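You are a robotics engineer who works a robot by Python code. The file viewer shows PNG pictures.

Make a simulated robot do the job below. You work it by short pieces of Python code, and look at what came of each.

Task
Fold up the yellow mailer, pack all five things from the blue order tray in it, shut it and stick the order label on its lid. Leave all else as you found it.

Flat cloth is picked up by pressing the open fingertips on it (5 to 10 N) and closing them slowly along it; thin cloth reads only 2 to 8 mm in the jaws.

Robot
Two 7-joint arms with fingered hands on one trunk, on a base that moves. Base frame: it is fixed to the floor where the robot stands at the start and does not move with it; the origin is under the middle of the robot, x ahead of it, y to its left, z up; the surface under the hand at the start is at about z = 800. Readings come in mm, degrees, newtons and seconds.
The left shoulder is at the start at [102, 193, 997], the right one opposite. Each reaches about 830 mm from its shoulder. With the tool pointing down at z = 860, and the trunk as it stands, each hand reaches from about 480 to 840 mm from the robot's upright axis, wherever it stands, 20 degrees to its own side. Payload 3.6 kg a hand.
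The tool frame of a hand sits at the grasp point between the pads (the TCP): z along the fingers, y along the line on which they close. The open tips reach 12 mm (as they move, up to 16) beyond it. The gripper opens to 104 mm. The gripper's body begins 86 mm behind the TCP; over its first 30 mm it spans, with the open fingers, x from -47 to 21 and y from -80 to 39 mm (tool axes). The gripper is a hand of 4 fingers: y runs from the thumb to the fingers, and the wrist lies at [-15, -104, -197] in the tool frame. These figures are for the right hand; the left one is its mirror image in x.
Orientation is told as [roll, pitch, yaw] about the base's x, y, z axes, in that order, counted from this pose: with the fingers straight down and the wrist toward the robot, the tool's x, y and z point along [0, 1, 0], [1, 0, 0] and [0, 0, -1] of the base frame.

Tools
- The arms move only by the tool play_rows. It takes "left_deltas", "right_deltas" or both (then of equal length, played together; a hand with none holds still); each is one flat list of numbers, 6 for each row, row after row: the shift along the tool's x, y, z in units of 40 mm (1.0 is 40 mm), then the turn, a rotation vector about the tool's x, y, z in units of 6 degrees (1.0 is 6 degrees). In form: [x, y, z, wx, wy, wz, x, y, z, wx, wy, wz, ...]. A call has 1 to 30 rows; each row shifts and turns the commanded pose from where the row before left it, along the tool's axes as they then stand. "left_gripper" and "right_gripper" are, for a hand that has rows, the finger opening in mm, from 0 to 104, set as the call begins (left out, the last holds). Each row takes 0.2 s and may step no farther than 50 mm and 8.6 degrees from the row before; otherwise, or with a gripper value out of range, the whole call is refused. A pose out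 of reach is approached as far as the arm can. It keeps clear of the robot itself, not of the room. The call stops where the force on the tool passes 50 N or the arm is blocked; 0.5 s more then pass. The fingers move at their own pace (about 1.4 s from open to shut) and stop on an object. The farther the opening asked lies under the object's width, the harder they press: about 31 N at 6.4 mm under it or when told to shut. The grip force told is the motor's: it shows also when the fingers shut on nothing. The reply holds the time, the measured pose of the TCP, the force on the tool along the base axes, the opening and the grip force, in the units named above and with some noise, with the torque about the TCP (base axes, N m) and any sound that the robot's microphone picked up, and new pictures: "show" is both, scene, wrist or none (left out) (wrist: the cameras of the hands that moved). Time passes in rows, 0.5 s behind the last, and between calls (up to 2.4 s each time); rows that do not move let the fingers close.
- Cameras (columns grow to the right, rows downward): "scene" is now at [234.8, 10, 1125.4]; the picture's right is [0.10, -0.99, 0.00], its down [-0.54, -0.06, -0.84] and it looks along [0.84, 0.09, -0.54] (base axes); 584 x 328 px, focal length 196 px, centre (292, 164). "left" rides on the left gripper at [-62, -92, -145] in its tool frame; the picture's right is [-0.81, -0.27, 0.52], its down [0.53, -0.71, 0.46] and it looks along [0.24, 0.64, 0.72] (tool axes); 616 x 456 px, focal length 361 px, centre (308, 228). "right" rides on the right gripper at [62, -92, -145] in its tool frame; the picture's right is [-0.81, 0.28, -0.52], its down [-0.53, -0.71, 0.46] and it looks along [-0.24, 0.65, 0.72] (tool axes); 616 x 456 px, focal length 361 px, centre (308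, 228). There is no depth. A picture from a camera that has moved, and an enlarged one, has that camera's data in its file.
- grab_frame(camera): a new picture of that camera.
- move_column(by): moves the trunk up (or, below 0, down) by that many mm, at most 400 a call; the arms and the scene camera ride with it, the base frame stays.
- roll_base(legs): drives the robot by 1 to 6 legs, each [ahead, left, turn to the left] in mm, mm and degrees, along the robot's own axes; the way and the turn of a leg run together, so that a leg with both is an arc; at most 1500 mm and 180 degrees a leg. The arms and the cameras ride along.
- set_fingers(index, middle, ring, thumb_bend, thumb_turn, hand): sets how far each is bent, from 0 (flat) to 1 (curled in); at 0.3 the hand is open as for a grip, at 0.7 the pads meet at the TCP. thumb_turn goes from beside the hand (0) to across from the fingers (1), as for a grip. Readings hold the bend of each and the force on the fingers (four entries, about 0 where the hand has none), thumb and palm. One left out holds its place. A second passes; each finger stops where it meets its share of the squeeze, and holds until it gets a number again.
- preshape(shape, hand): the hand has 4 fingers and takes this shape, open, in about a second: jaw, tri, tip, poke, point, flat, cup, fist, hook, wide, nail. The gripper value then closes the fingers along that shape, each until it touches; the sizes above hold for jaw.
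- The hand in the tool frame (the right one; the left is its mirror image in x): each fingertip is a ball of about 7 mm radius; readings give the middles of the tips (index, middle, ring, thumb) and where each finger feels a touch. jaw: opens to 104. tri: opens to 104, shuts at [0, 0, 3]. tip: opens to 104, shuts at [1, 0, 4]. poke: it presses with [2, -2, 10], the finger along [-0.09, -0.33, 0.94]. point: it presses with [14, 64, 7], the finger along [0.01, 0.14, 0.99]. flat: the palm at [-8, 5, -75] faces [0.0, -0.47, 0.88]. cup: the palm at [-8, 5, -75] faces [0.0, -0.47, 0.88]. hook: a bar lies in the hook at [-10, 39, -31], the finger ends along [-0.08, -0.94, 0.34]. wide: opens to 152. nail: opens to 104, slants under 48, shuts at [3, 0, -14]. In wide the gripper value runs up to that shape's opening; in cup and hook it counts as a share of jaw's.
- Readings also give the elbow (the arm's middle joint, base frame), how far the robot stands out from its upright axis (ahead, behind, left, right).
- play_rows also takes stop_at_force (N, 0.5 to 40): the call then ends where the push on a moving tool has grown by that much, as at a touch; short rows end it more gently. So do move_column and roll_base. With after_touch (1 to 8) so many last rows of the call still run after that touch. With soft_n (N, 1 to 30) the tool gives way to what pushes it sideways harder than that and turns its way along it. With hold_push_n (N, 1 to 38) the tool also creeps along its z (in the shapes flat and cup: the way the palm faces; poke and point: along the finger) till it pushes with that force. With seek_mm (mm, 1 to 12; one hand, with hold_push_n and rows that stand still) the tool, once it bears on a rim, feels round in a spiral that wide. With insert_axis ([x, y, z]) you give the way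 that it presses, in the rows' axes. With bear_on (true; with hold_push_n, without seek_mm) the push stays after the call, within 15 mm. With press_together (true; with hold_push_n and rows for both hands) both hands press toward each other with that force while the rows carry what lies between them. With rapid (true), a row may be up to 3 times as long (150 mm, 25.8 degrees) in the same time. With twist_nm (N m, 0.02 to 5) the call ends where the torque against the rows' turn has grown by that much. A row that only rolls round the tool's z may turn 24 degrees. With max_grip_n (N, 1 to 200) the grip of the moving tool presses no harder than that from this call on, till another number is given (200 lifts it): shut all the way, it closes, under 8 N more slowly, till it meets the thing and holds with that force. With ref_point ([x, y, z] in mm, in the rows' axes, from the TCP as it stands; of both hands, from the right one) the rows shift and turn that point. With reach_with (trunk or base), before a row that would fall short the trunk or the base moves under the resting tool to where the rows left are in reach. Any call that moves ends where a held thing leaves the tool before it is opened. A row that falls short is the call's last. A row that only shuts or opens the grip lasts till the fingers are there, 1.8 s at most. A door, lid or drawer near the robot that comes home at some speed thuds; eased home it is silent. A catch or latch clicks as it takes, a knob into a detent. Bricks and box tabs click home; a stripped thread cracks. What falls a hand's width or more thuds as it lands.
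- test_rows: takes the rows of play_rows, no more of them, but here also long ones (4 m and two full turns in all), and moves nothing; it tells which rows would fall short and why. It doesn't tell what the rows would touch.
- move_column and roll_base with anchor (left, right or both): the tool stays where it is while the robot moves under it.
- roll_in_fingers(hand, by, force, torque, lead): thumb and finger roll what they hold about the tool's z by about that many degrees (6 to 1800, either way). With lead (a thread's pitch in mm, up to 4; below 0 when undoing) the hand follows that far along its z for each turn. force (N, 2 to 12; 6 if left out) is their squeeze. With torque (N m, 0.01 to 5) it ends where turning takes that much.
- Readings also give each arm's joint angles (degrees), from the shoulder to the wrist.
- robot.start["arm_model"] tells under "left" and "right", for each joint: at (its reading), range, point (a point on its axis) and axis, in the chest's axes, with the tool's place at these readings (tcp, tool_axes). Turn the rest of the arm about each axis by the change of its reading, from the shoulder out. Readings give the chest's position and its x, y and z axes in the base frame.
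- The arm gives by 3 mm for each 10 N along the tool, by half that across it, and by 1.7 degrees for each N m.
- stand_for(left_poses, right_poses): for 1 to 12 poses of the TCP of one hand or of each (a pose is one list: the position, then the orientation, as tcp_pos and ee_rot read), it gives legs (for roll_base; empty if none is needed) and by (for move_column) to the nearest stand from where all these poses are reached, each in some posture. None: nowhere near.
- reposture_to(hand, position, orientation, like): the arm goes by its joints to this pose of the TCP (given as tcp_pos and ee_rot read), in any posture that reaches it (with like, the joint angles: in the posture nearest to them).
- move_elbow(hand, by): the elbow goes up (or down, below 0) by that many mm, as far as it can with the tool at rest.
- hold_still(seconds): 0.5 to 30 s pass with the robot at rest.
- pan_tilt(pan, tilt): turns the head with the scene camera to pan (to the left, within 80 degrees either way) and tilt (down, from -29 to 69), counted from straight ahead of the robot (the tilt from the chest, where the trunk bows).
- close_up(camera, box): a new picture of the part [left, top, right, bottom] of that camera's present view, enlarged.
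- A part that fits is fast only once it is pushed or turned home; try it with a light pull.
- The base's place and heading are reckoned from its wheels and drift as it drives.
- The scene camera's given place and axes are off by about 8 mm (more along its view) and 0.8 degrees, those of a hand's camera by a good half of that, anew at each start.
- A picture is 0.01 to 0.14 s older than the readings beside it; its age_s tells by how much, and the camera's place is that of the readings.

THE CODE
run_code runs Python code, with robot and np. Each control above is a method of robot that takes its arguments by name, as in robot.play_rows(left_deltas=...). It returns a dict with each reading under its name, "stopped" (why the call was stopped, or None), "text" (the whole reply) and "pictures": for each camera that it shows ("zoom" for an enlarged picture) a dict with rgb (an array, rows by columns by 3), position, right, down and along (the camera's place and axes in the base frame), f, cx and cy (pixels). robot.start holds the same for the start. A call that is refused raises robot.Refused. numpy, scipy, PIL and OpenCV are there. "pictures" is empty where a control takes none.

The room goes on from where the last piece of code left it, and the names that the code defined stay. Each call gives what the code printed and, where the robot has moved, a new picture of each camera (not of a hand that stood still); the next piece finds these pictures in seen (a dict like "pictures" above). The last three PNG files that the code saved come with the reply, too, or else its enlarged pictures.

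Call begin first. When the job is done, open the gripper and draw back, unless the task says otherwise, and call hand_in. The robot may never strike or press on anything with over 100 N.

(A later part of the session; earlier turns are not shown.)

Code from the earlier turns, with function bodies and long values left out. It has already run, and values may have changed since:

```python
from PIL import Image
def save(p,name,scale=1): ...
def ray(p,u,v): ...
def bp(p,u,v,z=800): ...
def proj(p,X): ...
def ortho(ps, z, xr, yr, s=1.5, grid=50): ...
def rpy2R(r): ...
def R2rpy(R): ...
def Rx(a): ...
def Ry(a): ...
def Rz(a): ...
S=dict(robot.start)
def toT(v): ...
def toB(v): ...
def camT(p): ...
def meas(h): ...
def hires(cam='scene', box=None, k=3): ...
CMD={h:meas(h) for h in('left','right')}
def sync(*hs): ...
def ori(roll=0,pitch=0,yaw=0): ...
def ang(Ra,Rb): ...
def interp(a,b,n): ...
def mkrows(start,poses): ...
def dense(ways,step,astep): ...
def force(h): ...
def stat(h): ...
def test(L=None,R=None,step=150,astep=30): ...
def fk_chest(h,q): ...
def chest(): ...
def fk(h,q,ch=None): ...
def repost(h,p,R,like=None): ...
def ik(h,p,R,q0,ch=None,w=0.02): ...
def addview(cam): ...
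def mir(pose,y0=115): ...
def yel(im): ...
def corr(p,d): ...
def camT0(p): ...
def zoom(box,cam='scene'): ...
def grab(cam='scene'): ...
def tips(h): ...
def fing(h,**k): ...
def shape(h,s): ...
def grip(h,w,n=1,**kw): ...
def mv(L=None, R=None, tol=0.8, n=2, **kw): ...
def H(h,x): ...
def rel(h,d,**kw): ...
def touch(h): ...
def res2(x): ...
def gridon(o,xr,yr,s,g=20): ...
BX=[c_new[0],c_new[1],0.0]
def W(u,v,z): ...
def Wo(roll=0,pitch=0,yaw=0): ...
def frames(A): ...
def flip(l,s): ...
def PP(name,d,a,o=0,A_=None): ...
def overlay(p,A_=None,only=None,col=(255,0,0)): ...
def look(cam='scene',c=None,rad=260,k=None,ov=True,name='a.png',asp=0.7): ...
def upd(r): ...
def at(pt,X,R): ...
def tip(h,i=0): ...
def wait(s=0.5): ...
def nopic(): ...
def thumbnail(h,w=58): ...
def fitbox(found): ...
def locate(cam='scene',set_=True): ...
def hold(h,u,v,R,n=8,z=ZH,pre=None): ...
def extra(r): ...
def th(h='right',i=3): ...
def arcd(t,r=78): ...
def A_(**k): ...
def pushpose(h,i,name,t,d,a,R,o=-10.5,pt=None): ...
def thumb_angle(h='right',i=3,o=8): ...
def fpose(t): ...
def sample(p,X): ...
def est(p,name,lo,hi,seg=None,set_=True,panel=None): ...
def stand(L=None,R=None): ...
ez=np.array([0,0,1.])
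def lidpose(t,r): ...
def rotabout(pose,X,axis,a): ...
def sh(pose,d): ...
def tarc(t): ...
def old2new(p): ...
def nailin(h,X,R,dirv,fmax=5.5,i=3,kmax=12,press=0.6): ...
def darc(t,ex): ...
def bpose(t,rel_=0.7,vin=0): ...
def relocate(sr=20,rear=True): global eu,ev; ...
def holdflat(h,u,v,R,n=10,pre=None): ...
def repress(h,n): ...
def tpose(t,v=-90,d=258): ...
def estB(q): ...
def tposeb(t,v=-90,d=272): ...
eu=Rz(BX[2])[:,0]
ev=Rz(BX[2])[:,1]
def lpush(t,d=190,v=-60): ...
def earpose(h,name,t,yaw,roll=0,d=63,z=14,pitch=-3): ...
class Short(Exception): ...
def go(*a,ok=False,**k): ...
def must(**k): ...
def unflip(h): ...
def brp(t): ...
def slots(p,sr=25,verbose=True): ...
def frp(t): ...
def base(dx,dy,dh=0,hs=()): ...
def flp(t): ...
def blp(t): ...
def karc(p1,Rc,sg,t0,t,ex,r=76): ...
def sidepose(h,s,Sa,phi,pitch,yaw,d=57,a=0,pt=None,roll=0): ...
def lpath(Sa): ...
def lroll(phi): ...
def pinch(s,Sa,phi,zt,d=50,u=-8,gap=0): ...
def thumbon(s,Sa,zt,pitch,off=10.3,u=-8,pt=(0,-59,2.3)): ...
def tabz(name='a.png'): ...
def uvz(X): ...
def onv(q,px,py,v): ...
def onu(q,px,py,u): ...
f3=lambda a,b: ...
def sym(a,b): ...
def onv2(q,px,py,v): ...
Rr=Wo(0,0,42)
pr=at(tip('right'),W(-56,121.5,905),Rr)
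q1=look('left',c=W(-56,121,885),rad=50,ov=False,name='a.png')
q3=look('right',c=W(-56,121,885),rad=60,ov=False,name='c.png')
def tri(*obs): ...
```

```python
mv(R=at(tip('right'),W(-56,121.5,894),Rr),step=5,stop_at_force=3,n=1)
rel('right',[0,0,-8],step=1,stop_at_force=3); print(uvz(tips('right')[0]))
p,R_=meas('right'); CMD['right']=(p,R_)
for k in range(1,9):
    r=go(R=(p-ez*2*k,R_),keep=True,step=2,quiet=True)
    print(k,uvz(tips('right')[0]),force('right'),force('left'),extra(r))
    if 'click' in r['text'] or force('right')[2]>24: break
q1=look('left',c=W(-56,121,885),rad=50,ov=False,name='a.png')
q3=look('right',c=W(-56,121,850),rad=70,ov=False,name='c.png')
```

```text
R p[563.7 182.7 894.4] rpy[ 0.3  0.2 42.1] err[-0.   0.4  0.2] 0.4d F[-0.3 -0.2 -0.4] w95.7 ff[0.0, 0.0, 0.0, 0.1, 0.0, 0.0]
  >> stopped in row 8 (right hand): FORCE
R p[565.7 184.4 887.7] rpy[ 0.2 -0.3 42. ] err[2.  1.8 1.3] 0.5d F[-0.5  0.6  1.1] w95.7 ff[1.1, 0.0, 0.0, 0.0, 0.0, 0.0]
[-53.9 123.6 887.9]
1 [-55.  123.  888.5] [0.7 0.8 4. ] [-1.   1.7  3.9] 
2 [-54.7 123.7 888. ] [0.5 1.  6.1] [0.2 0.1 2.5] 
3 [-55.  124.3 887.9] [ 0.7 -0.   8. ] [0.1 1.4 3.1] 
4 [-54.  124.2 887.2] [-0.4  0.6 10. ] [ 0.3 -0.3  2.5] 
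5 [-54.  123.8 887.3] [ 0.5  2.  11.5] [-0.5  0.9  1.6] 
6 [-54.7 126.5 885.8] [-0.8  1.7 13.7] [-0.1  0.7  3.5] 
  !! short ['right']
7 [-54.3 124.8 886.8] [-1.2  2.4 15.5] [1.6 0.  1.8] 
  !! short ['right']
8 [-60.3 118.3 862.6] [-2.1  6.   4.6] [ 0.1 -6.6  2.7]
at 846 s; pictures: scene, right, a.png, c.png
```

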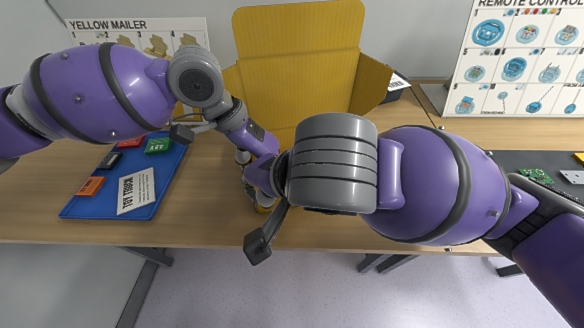

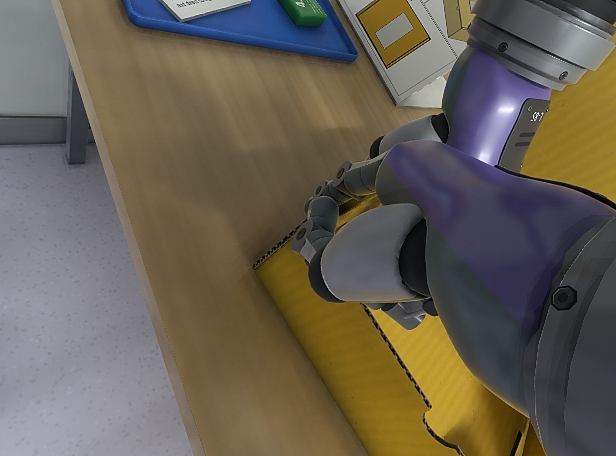

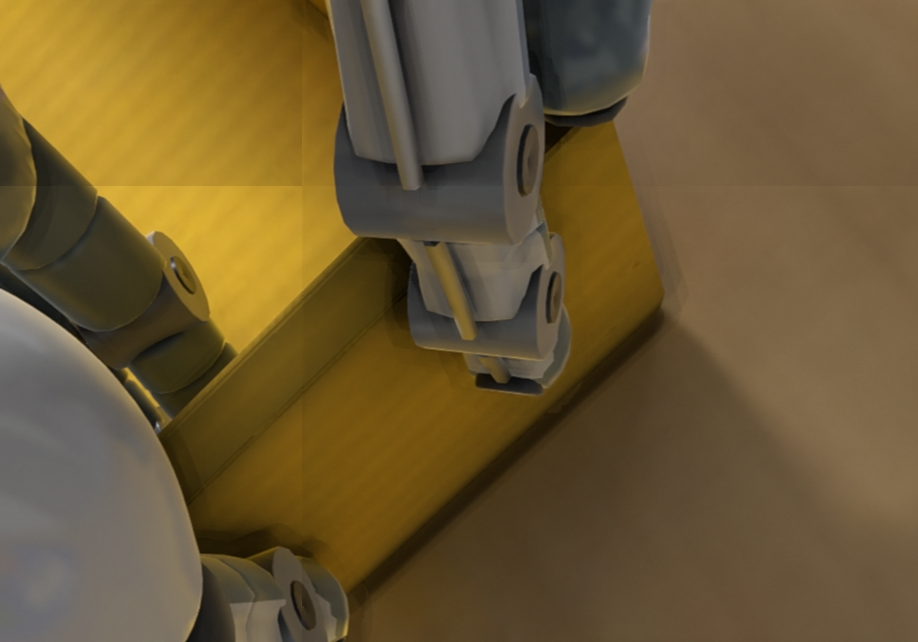

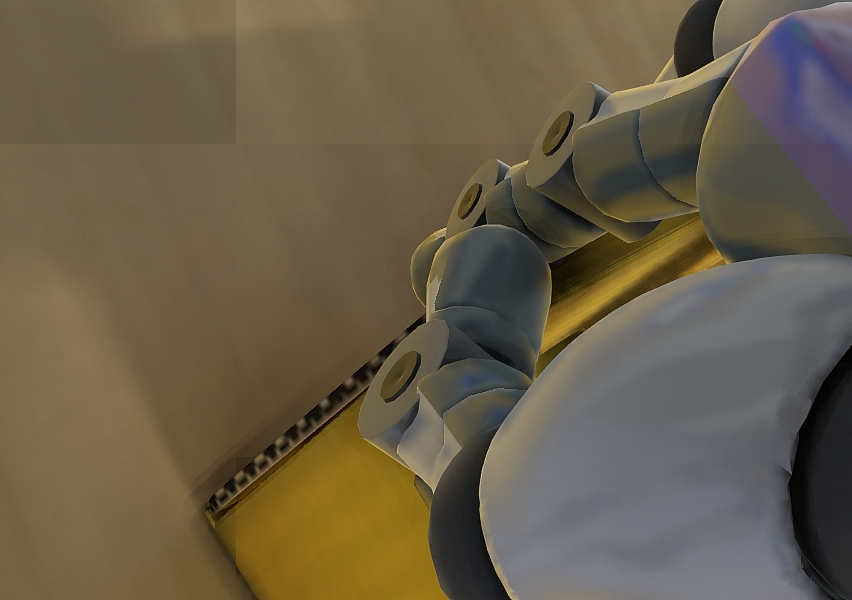

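```python
print(S['right_joint angles'],stat('right'),stat('left'))
sync('right'); p,R_=meas('right')
go(R=[(p+ev*6+ez*5,R_),(p+ev*6+ez*55,R_),(p-ev*90+ez*60,R_)],step=12)
print(stat('left'))
q=look('scene',c=W(20,0,850),rad=330,ov=False,name='a.png')
```

```text
[89.9, 16.6, -71.3, 132.5, 41.7, -94.0, 48.1] R p[563.  183.7 865.4] rpy[-0.4  1.5 42.4] err[0. 0. 0.] 0.0d F[-2.1  6.   4.6] w95.8 ff[6.6, 0.1, 0.0, 0.0, 0.2, 0.1] L p[651.  234.8 837. ] rpy[  0.5  16.5 -89.7] err[ 2.2 -1.6  5. ] 0.7d F[ 0.1 -6.6  2.7] w9.4 ff[14.2, 1.8, 0.0, 0.0, 10.6, 0.0]
R p[563.1  92.6 923.9] rpy[-0.1  1.9 42. ] err[ 0.  -1.1 -1.5] 0.6d F[0.1 0.2 0.4] w0.1 ff[0.0, 0.1, 0.1, 0.0, 0.0, 0.1]
L p[649.7 236.  837.1] rpy[  0.6  16.6 -89.7] err[ 0.9 -0.3  5.1] 0.7d F[-0.7 -0.6  3.6] w8.1 ff[12.4, 1.1, 0.4, 0.0, 12.6, 0.0]
at 850 s; pictures: scene, right, a.png
```

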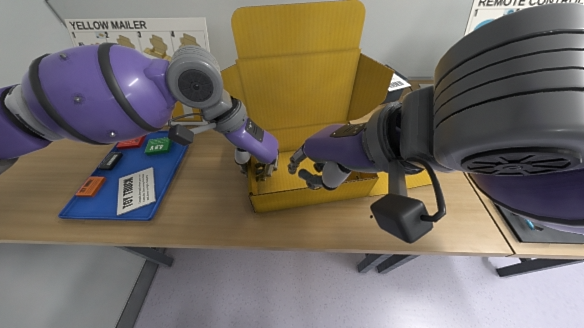

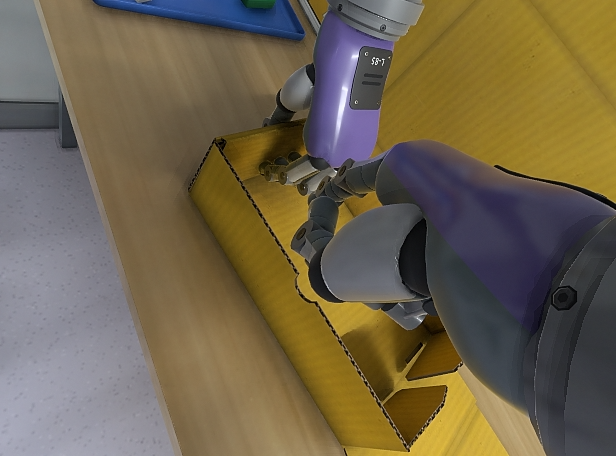

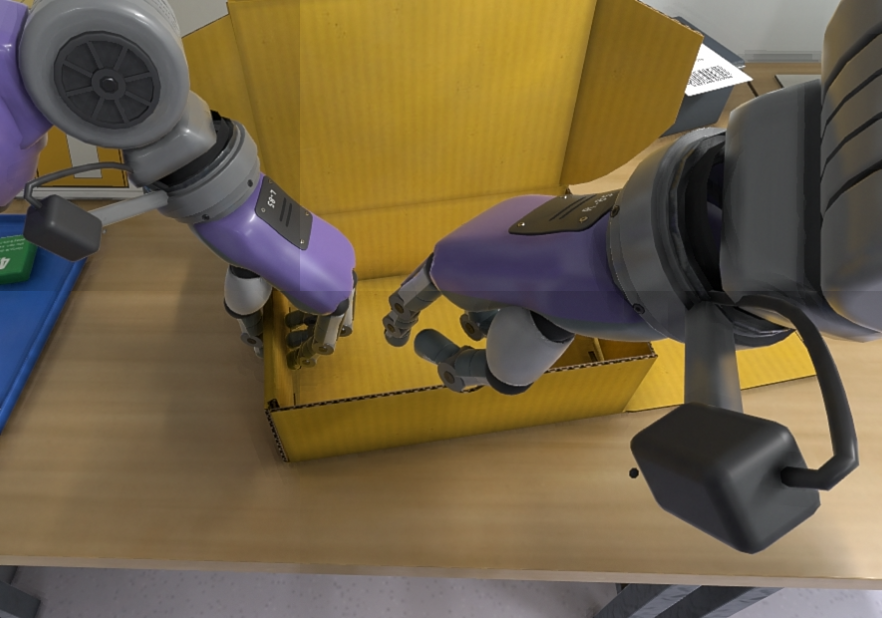

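```python
print(S['right_fingertips'],S['right_bend'],S['right_shape'])
q3=hires('right',[195,115,325,205],6); Image.fromarray(q3['rgb']).save('a.png')
q1=look('left',c=W(-56,115,865),rad=60,ov=False,name='b.png')
```

```text
[[12.8, 62.8, 0.5], [-8.3, -7.1, -58.2], [-25.3, -10.8, -63.8], [18.2, 30.7, -26.2]] [0.29, 1.0, 1.0, 0.98, 0.87] point
at 850 s; pictures: a.png, b.png
```

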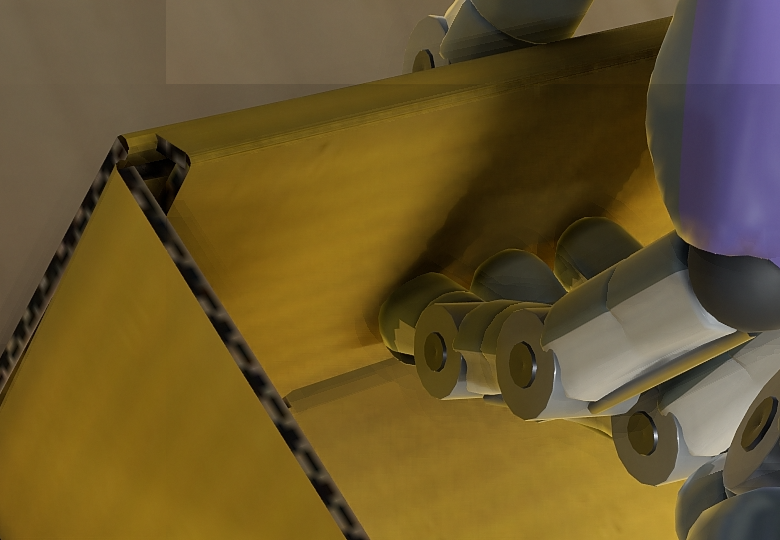

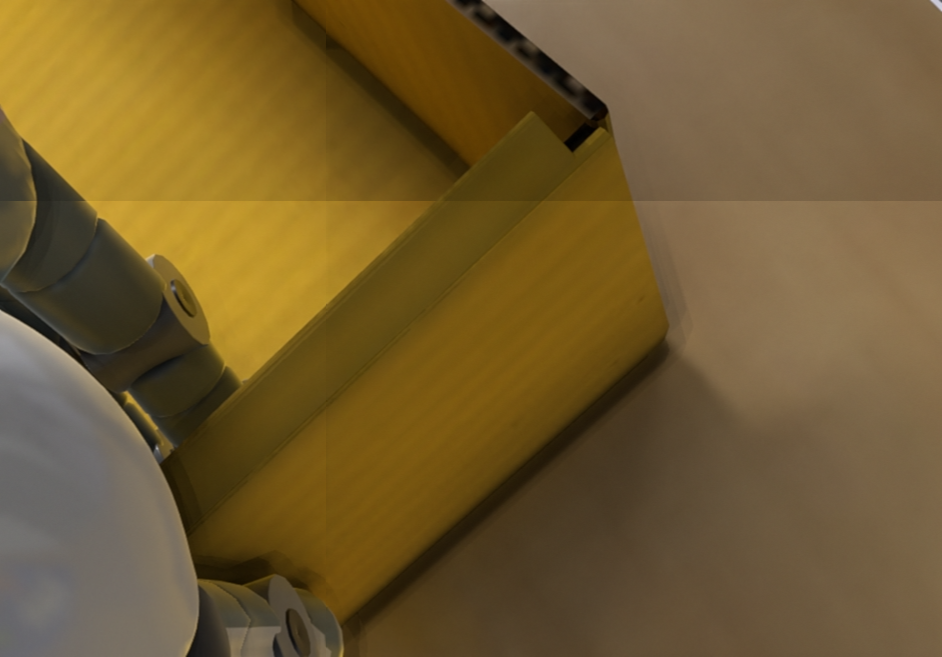

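```python
old=[bp(q,262,461,800),bp(q,624,471,800)]; new=[bp(q,287,461,800),bp(q,626,413,800)]
print([uvz(x) for x in old],[uvz(x) for x in new])
def setbox(x,y,a):
    global eu,ev
    BX[:]=[float(x),float(y),float(a)]; eu=Rz(BX[2])[:,0]; ev=Rz(BX[2])[:,1]; print('BX',np.round(BX,1))
def fitpts(pairs):
    P=np.array([p for p,_ in pairs],float)[:,:2]; Q=np.array([x for _,x in pairs],float)[:,:2]
    Pc,Qc=P-P.mean(0),Q-Q.mean(0)
    a=np.degrees(np.arctan2((Pc[:,0]*Qc[:,1]-Pc[:,1]*Qc[:,0]).sum(),(Pc*Qc).sum()))
    t=Q.mean(0)-Rz(a)[:2,:2]@P.mean(0); print('res',np.round(Q-(P@Rz(a)[:2,:2].T+t),1).tolist())
    return t[0],t[1],a
setbox(*fitpts([(uvz(o_),n_) for o_,n_ in zip(old,new)]))
for a,b in (((532,112),(189,163)),((572,151),(158,135)),((608,114),(122,136))):
    X,res=tri((q1,*a),(q3,*b)); print(uvz(X),res)
print([uvz(t) for t in tips('left')]); nopic()
```

```text
[array([-79.8, 128.3, 800. ]), array([ -81.2, -127.3,  800. ])] [array([-79.4, 110.3, 800. ]), array([ -35.1, -138.3,  800. ])]
res [[0.3, -1.5], [-0.3, 1.5]]
BX [679.1 114.   10.5]
[-77.  120.6 884.5] [0.3 0.3]
[-77.1 126.4 882.4] [0.3 0.3]
[-82.4 126.6 883.4] [0.4 0.4]
[array([-13.9, 116.6, 829.5]), array([  2.3, 115.3, 831.2]), array([ 19.6, 114.3, 836.8]), array([ -4.9, 134.6, 837.8])]
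at 850 s; pictures: a.png
```

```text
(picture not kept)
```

```python
r=grip('left',5,1,max_grip_n=10)
tl=tips('left'); C0=(tl[0]*0.5+tl[1]*0.5+tl[3])/2; print(uvz(C0))
def ppose(z,pitch,v=124.0,u=-6,sg=1): return at([0,0,3],W(u,sg*v,z),Wo(0,pitch,-90*sg))
ws=[ppose(835,16.5,125),ppose(833,8,124.5),ppose(831,0,124),ppose(828,-8,124)]
print(test(L=ws+[ppose(808,-14)]))
for w in ws:
    r=go(L=w,step=3,astep=3); print([uvz(t) for t in tips('left')])
q=look('scene',c=W(-10,110,850),rad=150,ov=False,name='a.png')
```

```text
[ -5.5 125.7 833.7]
every row is in reach
left fingertips at the last pose, as now bent (base frame): [[681.0, 81.0, 814.0], [697.0, 81.0, 815.0], [713.0, 86.0, 817.0], [686.0, 102.0, 809.0]]
L p[651.3 235.1 837.2] rpy[  0.2  16.3 -79.9] err[ 0.8  0.1 -0.7] 0.5d F[-1.  -0.7  2.3] w9.1 ff[3.1, 1.0, 4.1, 0.0, 7.6, 0.0]
[array([-12.3, 116.4, 831.7]), array([  6.2, 115.5, 832.2]), array([ 22. , 116.4, 835.5]), array([ -3.9, 134.6, 837. ])]
L p[651.2 235.4 837.2] rpy[ -0.    8.4 -79.3] err[0.6 0.5 1.2] 0.4d F[-0.   0.1  3.5] w8.6 ff[2.8, 1.1, 3.6, 0.1, 7.7, 0.0]
[array([-11.3, 115.9, 833. ]), array([  6.1, 115.5, 833.3]), array([ 20.7, 115.4, 835.8]), array([ -4.1, 134.9, 835.5])]
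L p[650.  234.7 835.1] rpy[ -0.3   0.  -79.6] err[-0.6 -0.2  1.1] 0.3d F[-1.3  0.3  6.6] w7.7 ff[3.0, 1.1, 3.6, 0.0, 8.4, 0.0]
[array([-12.6, 114.9, 832.2]), array([  4.2, 114.4, 832.9]), array([ 20.7, 115.5, 835.6]), array([ -5.4, 134. , 831.9])]
L p[649.3 236.  831.6] rpy[  0.5  -7.9 -79.7] err[-1.2  0.8  0.6] 0.5d F[-0.4  2.  10.3] w8.2 ff[3.7, 1.4, 3.6, 0.0, 11.2, 0.1]
[array([-12.2, 115.4, 830. ]), array([  5. , 115.1, 830.3]), array([ 19.8, 116.1, 833.7]), array([ -7.2, 134.5, 828.4])]
at 855 s; pictures: scene, left, a.png
```

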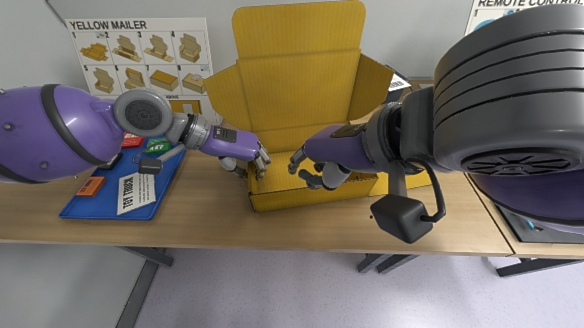

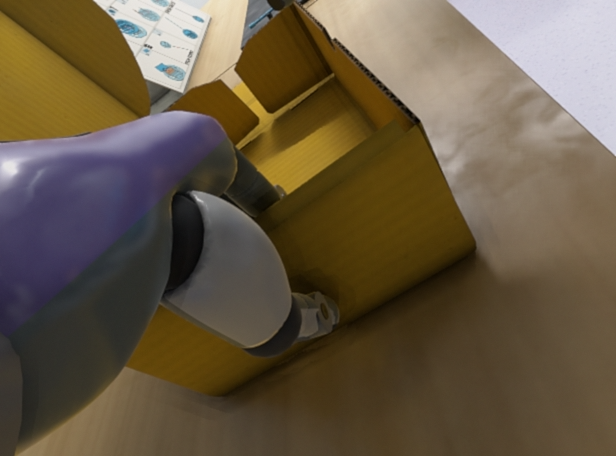

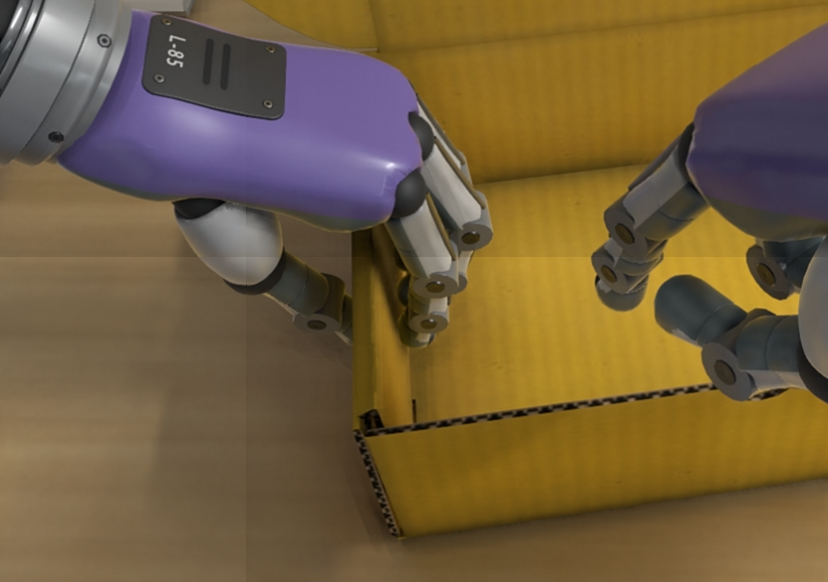

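```python
r=grip('left',5,1,max_grip_n=7)
for z in (823,818,814,811,808,805):
    r=go(L=ppose(z,-12,124.5),step=2.5,astep=3,keep=True); print([uvz(t) for t in tips('left')],S['left_touch'])
    if force('left')[2]>18: break
q=look('scene',c=W(-10,110,850),rad=150,ov=False,name='a.png')
```

```text
L p[649.4 236.5 825.7] rpy[  0.2 -11.9 -79.6] err[-1.   0.5 -0.2] 0.2d F[0.1 2.8 7.8] w10.1 ff[1.9, 1.0, 3.2, 0.0, 7.9, 0.0]
[array([-13.1, 115.6, 825.2]), array([  4.9, 116.2, 825.2]), array([ 20.8, 115.8, 829.1]), array([ -6.9, 136.2, 821.5])] [[-5.0, 3.6, 2.4], [12.4, 4.7, 1.0], [27.7, 5.5, -1.5], [0.0, -5.1, 4.1]]
L p[650.  237.2 821.2] rpy[  0.  -11.9 -79.4] err[-0.4  1.2  0.3] 0.1d F[-0.8  2.   8.8] w10.2 ff[1.8, 1.1, 2.6, 0.0, 8.2, 0.0]
[array([-12.3, 116.2, 820.7]), array([  5.7, 116.8, 820.7]), array([ 21.6, 116.5, 824.5]), array([ -6.3, 136.8, 817. ])] [[-5.8, 4.0, 2.1], [12.4, 4.9, 1.2], [27.0, 5.3, -2.4], [0.2, -4.7, 3.8]]
L p[650.4 235.6 815.4] rpy[  0.  -11.9 -79.4] err[ 0.1 -0.4 -1.5] 0.1d F[0.4 1.8 8.1] w9.4 ff[1.5, 1.3, 2.8, 0.1, 8.0, 0.0]
[array([-11.5, 114. , 813.6]), array([  5.8, 115.1, 814.9]), array([ 21.7, 114.8, 818.7]), array([ -6.1, 135.1, 811.2])] [[-5.9, 3.6, 3.0], [12.0, 4.9, 0.9], [27.3, 4.1, -1.7], [-0.3, -4.4, 3.9]]
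L p[650.4 237.1 813.9] rpy[  0.  -11.9 -79.4] err[ 0.   1.1 -0. ] 0.1d F[-0.6  3.4  9.6] w9.5 ff[1.3, 1.4, 3.0, 0.0, 10.3, 0.0]
[array([-11.2, 115.5, 812.1]), array([  6.1, 116.6, 813.4]), array([ 22. , 116.4, 817.2]), array([ -5.9, 136.6, 809.7])] [[-5.6, 3.9, 3.5], [12.1, 4.8, 0.3], [27.2, 4.9, -2.1], [0.0, -7.0, 5.8]]
L p[650.3 237.5 813.5] rpy[  0.1 -11.9 -79.4] err[-0.   1.5  2.6] 0.2d F[-0.8  2.6 13.4] w10.1 ff[2.0, 1.7, 3.3, 0.1, 14.1, 0.0]
[array([-11.2, 115.9, 811.7]), array([  6.3, 115.6, 813.5]), array([ 22.1, 116.1, 816.4]), array([ -5.9, 135.3, 809.7])] [[-6.3, 5.5, 3.1], [10.9, 4.7, 1.3], [26.5, 6.1, -2.6], [-0.5, -8.7, 7.6]]
L p[649.8 238.8 812.6] rpy[  0.1 -11.8 -79.3] err[-0.5  2.9  4.7] 0.3d F[-0.9  5.6 18.4] w11.9 ff[3.9, 1.8, 0.9, 0.0, 20.9, 0.1]
[array([-12.2, 117.4, 811.9]), array([  5.4, 115.9, 812.6]), array([ 21.6, 115.7, 815.6]), array([ -5.9, 135.9, 810. ])] [[-6.5, 6.0, 1.5], [11.0, 5.9, 2.0], [28.2, 7.6, -1.4], [-2.1, -8.3, 6.8]]
at 860 s; pictures: scene, left, a.png
```

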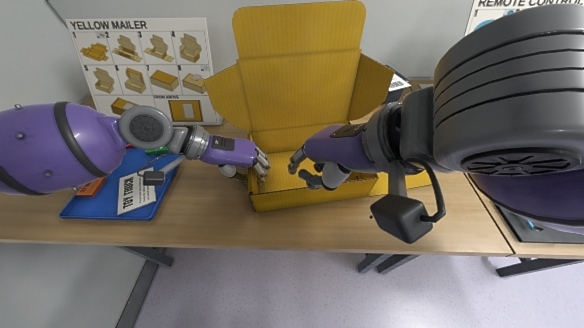

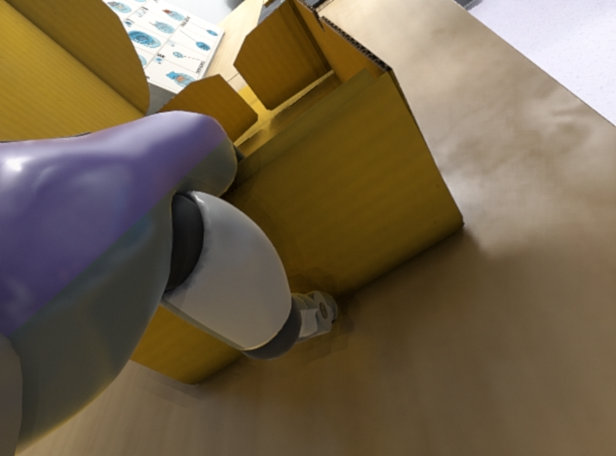

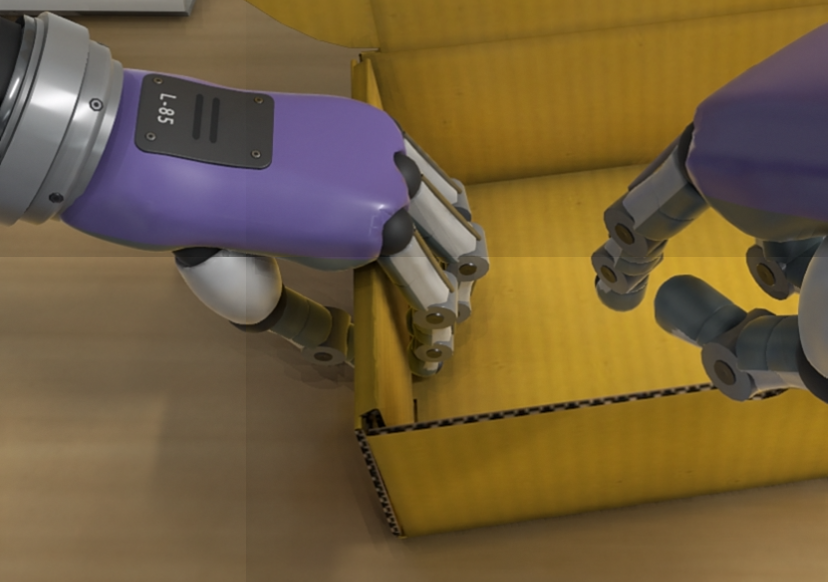

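```python
r=go(L=ppose(816,-12,124.5),step=2.5,keep=True); print(S['left_bend'])
for tt in (0.85,0.7):
    fing('left',thumb_turn=tt); wait(0.5)
    print(S['left_bend'],S['left_fingertips'][3],[uvz(t) for t in tips('left')],S['left_finger forces'],force('left'))
q=look('scene',c=W(-10,110,850),rad=150,ov=False,name='a.png')
```

```text
L p[651.1 236.4 815.2] rpy[ -0.1 -11.8 -79.3] err[ 0.8  0.5 -3.7] 0.3d F[-0.1 -1.  -0.6] w11.4 ff[3.9, 1.4, 0.6, 0.0, 6.0, 0.0]
[0.67, 0.67, 0.66, 0.66, 1.0]
[0.66, 0.67, 0.66, 0.67, 1.0] [-3.8, -9.2, 2.4] [array([-11.3, 114. , 813.6]), array([  6.3, 113.3, 815.2]), array([ 21.4, 112.7, 818.1]), array([ -8.9, 134. , 811. ])] [3.1, 1.6, 0.2, 0.0, 4.9, 0.0] [ 0.6 -0.3  0.3]
[0.66, 0.67, 0.66, 0.67, 0.99] [-5.7, -8.2, 2.1] [array([-11.4, 114. , 813.6]), array([  6.2, 113.3, 815.2]), array([ 21.3, 112.7, 818.1]), array([-10.9, 133. , 811.5])] [2.9, 1.2, 0.1, 0.1, 4.0, 0.0] [ 0.3 -0.3  0.4]
at 865 s; pictures: scene, left, a.png
```

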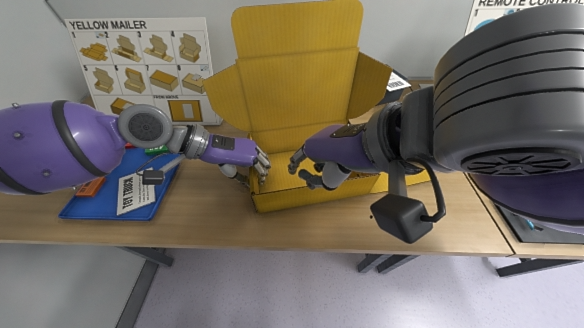

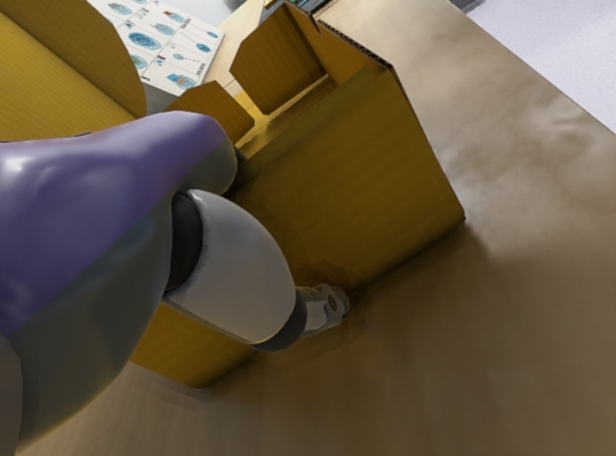

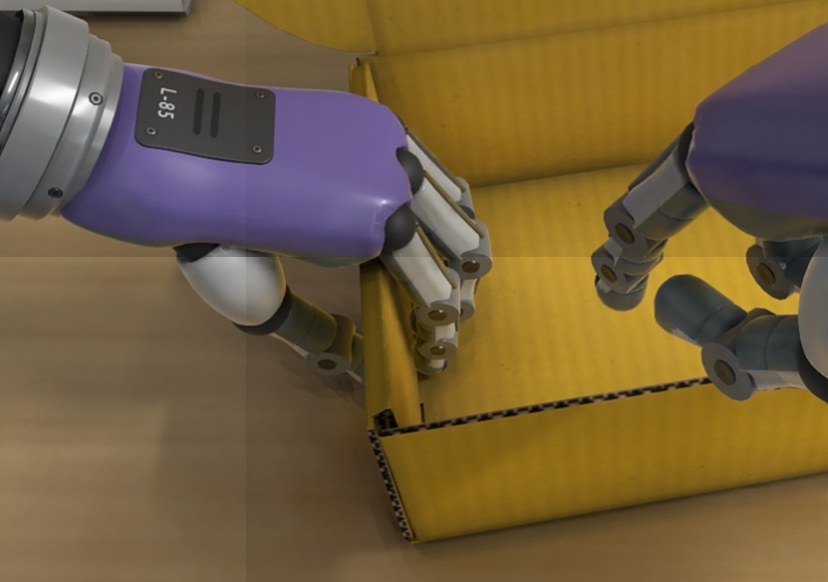

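```python
q=look('scene',c=W(20,0,850),rad=330,ov=False,name='a.png')
hold('right',3,-40,Wo(0,5,35),n=18,pre=W(-10,-20,915))
q=tabz('b.png')
q=look('scene',c=W(0,0,820),rad=250,ov=True,name='a.png')
```

```text
R p[654.9  18.8 830.1] rpy[-0.1  5.1 45.4] err[ 0.3 -2.9  0.1] 0.2d F[-0.8 -0.3  0.5] w0.1 ff[0.0, 0.0, 0.2, 0.0, 0.0, 0.0]
  >> stopped in row 10 (right hand): FORCE
R p[655.6  20.7 812.1] rpy[ 0.2  2.9 45.8] err[ 0.7  1.2 -2.2] 2.0d F[-4.7 -4.2 17.2] w96.1 ff[16.8, 0.0, 0.0, 0.0, 0.0, 0.0]
[689.   75.4 808.9]
at 871 s; pictures: scene, right, b.png, a.png
```

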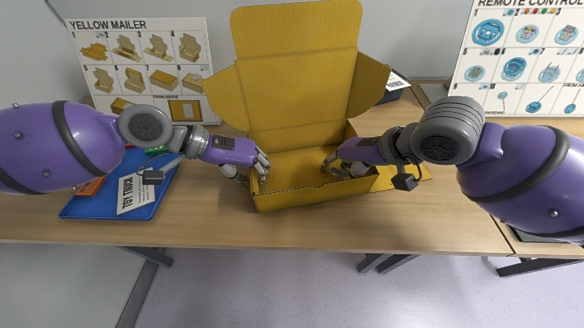

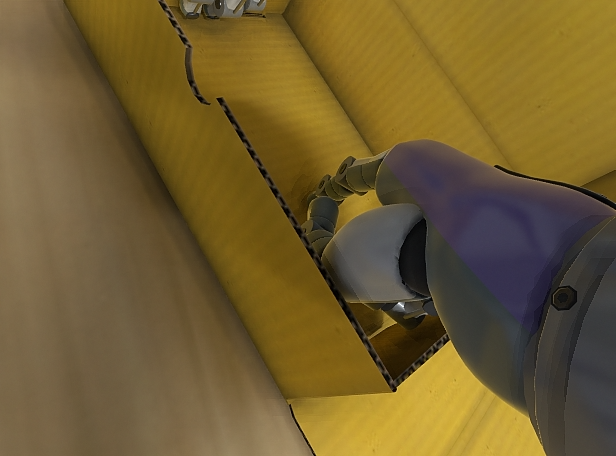

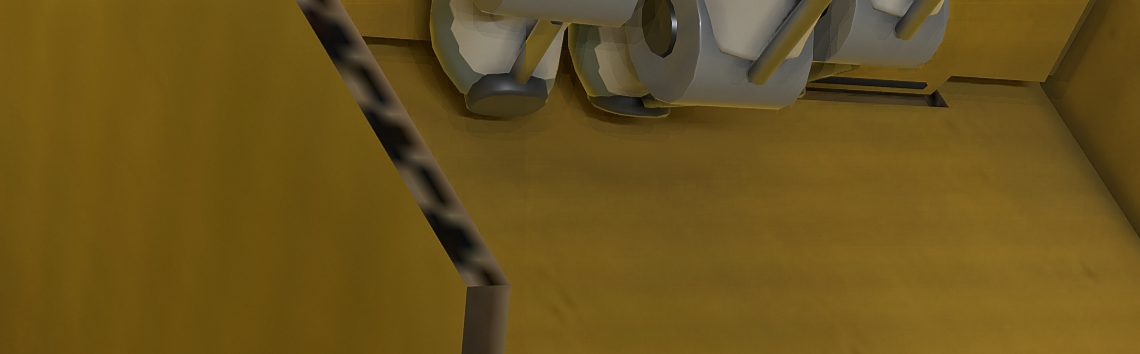

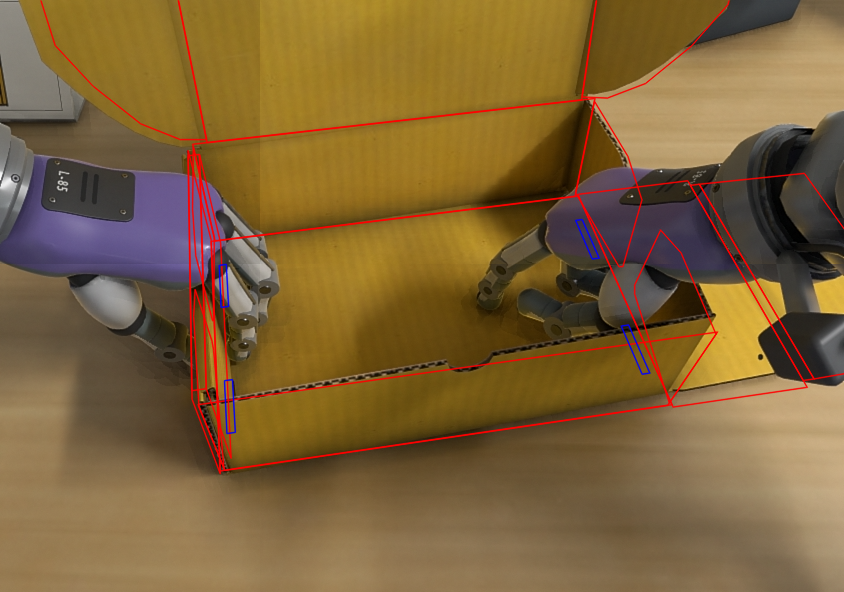

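```python
setbox(*fitpts([((-80.5,128),bp(q,228,470,800)),((-80.5,-127.5),bp(q,672,392,800))]))
def rep(h='left'): print(S[h+'_bend'],S[h+'_fingertips'][3],[uvz(t).tolist() for t in tips(h)],S[h+'_finger forces'],force(h))
rep()
fing('left',thumb_bend=0.55); rep()
fing('left',thumb_turn=0.6); wait(0.5); rep()
q=look('scene',c=W(-10,110,850),rad=150,ov=False,name='a.png')
```

```text
res [[0.4, -1.9], [-0.4, 1.9]]
BX [682.8 112.8  12.3]
[0.66, 0.67, 0.66, 0.67, 0.99] [-5.7, -8.2, 2.1] [[-12.3, 115.8, 813.6], [5.3, 114.7, 815.2], [20.4, 113.6, 818.1], [-11.3, 134.9, 811.5]] [2.7, 1.1, 0.0, 0.0, 3.9, 0.1] [ 1.3 -0.   0.2]
[0.65, 0.66, 0.66, 0.58, 0.93] [-13.8, -25.3, 3.6] [[-12.6, 114.2, 816.8], [4.9, 114.8, 818.0], [20.0, 113.7, 820.9], [-19.3, 151.6, 809.3]] [0.5, 0.4, 0.0, 0.0, 4.2, 0.1] [-0.3 -2.6  3.1]
[0.65, 0.66, 0.66, 0.55, 0.92] [-17.0, -28.5, 2.0] [[-12.5, 114.3, 817.1], [5.1, 114.9, 818.3], [20.1, 113.8, 821.2], [-22.2, 155.3, 810.4]] [0.5, 0.5, 0.0, 0.1, 3.7, 0.0] [ 0.1 -2.6  3.4]
at 874 s; pictures: scene, right, left, a.png
```

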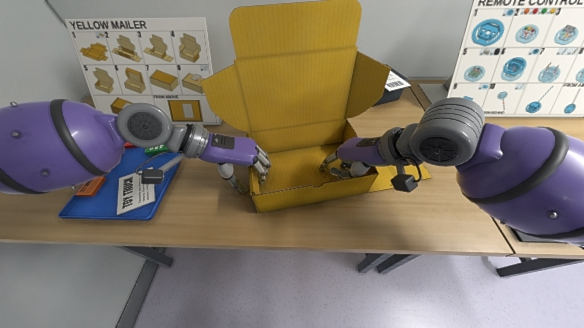

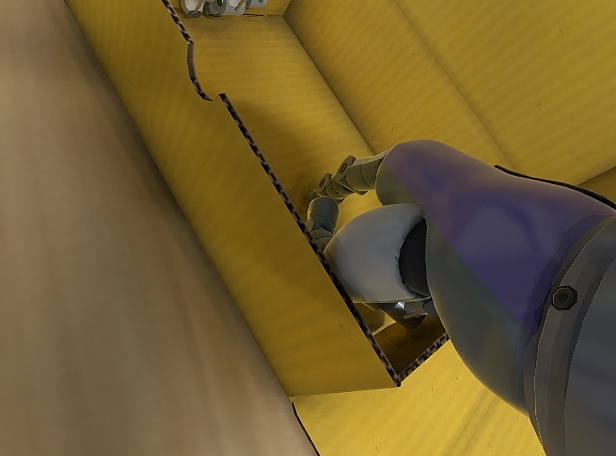

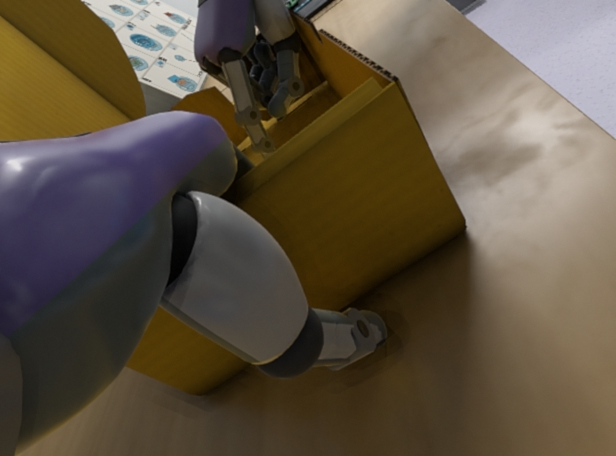

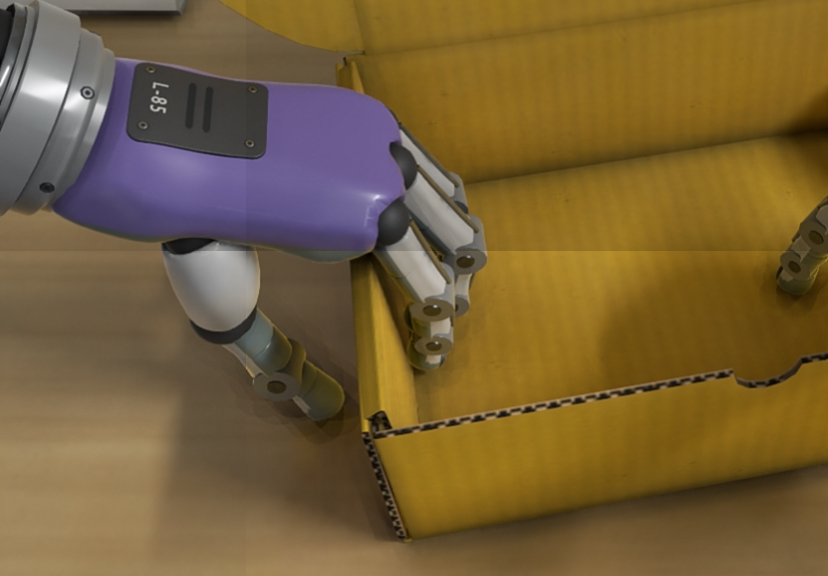

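```python
sync('left'); p,R_=CMD['left']
go(L=(p+ez*7,R_),step=3,keep=True)
fing('left',thumb_turn=0.45,thumb_bend=0.55); wait(1.0); rep()
fing('left',thumb_turn=0.45,thumb_bend=0.55); rep()
q=tabz('b.png')
q=look('scene',c=W(-10,110,850),rad=150,ov=False,name='a.png')
```

```text
L p[649.1 234.1 822.1] rpy[  0.  -11.9 -79.4] err[-0.8 -1.9 -3.2] 0.1d F[ 1.1 -0.9 -0.9] w26.2 ff[0.7, 0.8, 0.2, 0.1, 0.0, 0.0]
[0.65, 0.66, 0.66, 0.57, 0.85] [-25.2, -30.0, 2.0] [[-13.7, 112.7, 820.8], [3.8, 111.9, 821.3], [18.9, 112.2, 824.9], [-31.5, 155.4, 813.9]] [0.7, 0.8, 0.1, 0.0, 0.0, 0.0] [-0.1 -1.3 -0.6]
[0.65, 0.66, 0.66, 0.56, 0.83] [-28.6, -29.8, 0.8] [[-13.7, 112.7, 820.8], [3.8, 111.9, 821.3], [18.9, 112.2, 824.9], [-34.9, 155.6, 815.1]] [0.6, 0.7, 0.1, 0.1, 0.1, 0.1] [ 0.8 -2.3  0. ]
at 879 s; pictures: scene, right, left, b.png, a.png
```

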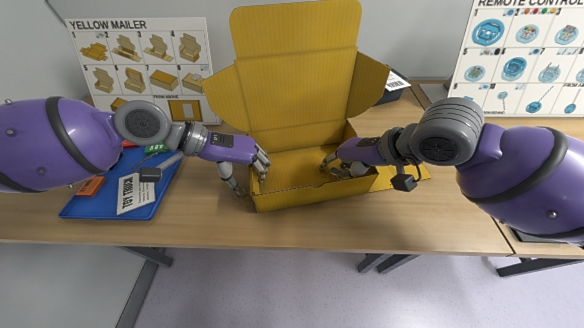

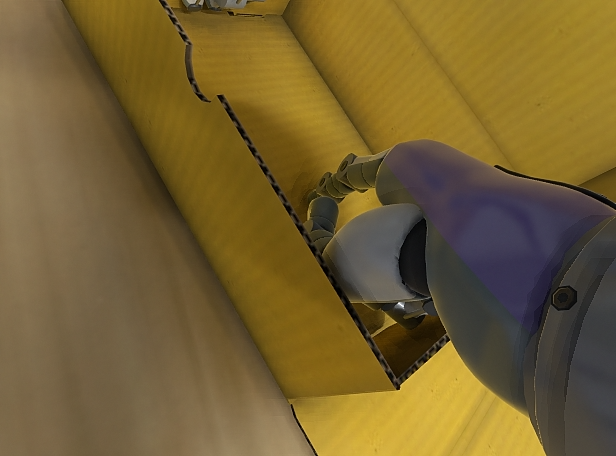

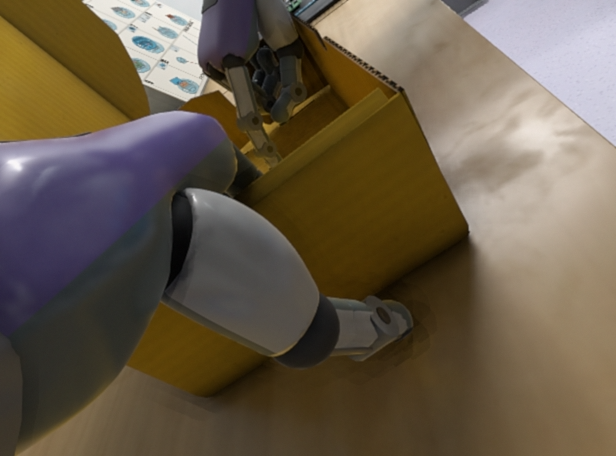

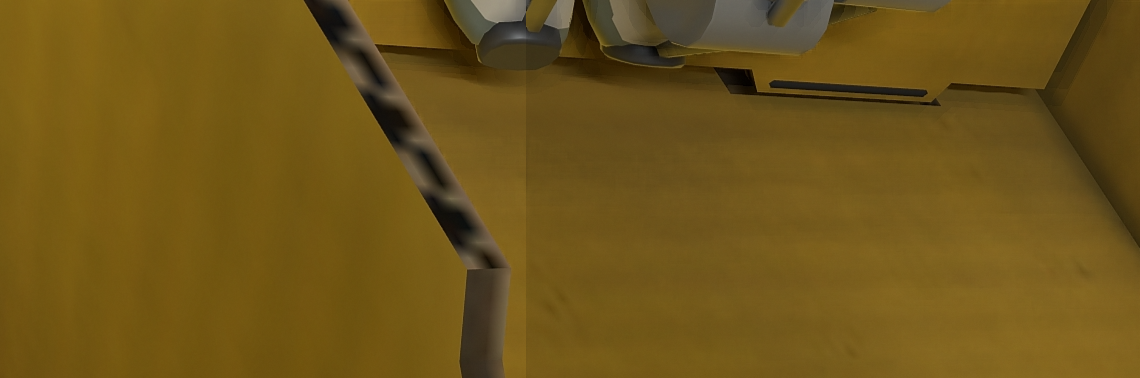

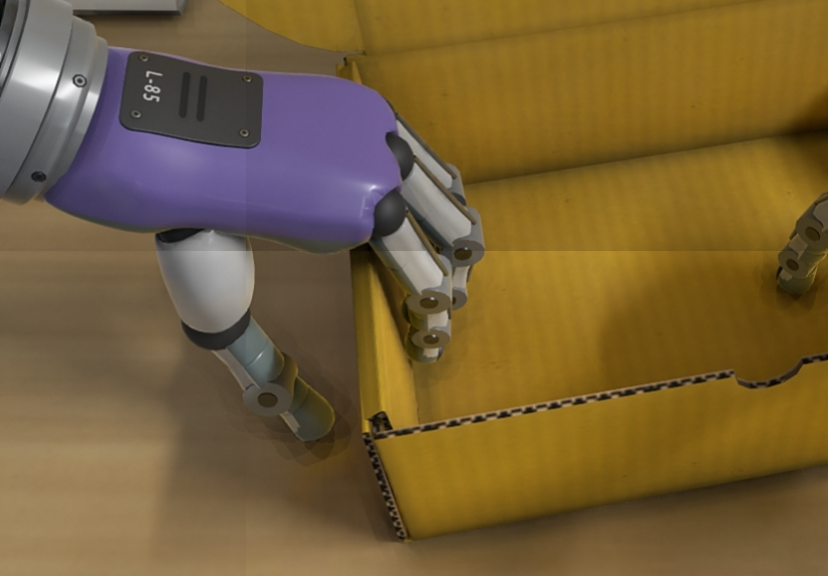

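```python
r=upd(robot.play_rows(left_deltas=[0.]*6,max_grip_n=20)); rep()
fing('left',thumb_turn=0.3,thumb_bend=0.5); wait(1.0); rep()
q=tabz('b.png')
q=look('scene',c=W(-10,110,850),rad=150,ov=False,name='a.png')
```

```text
[0.65, 0.66, 0.66, 0.56, 0.75] [-40.0, -28.7, -2.4] [[-13.6, 112.7, 820.7], [3.9, 111.9, 821.2], [19.0, 112.2, 824.8], [-46.2, 155.5, 818.3]] [0.8, 0.7, 0.0, 0.0, 0.0, 0.0] [ 0.4 -0.9 -0.3]
[0.65, 0.66, 0.66, 0.53, 0.25] [-86.3, -23.4, -35.9] [[-14.1, 114.7, 820.5], [3.1, 114.0, 822.1], [18.2, 114.3, 825.7], [-93.3, 160.7, 853.1]] [0.8, 0.8, 0.2, 0.1, 0.0, 0.0] [ 0.3 -1.2  0.1]
at 883 s; pictures: scene, left, b.png, a.png
```

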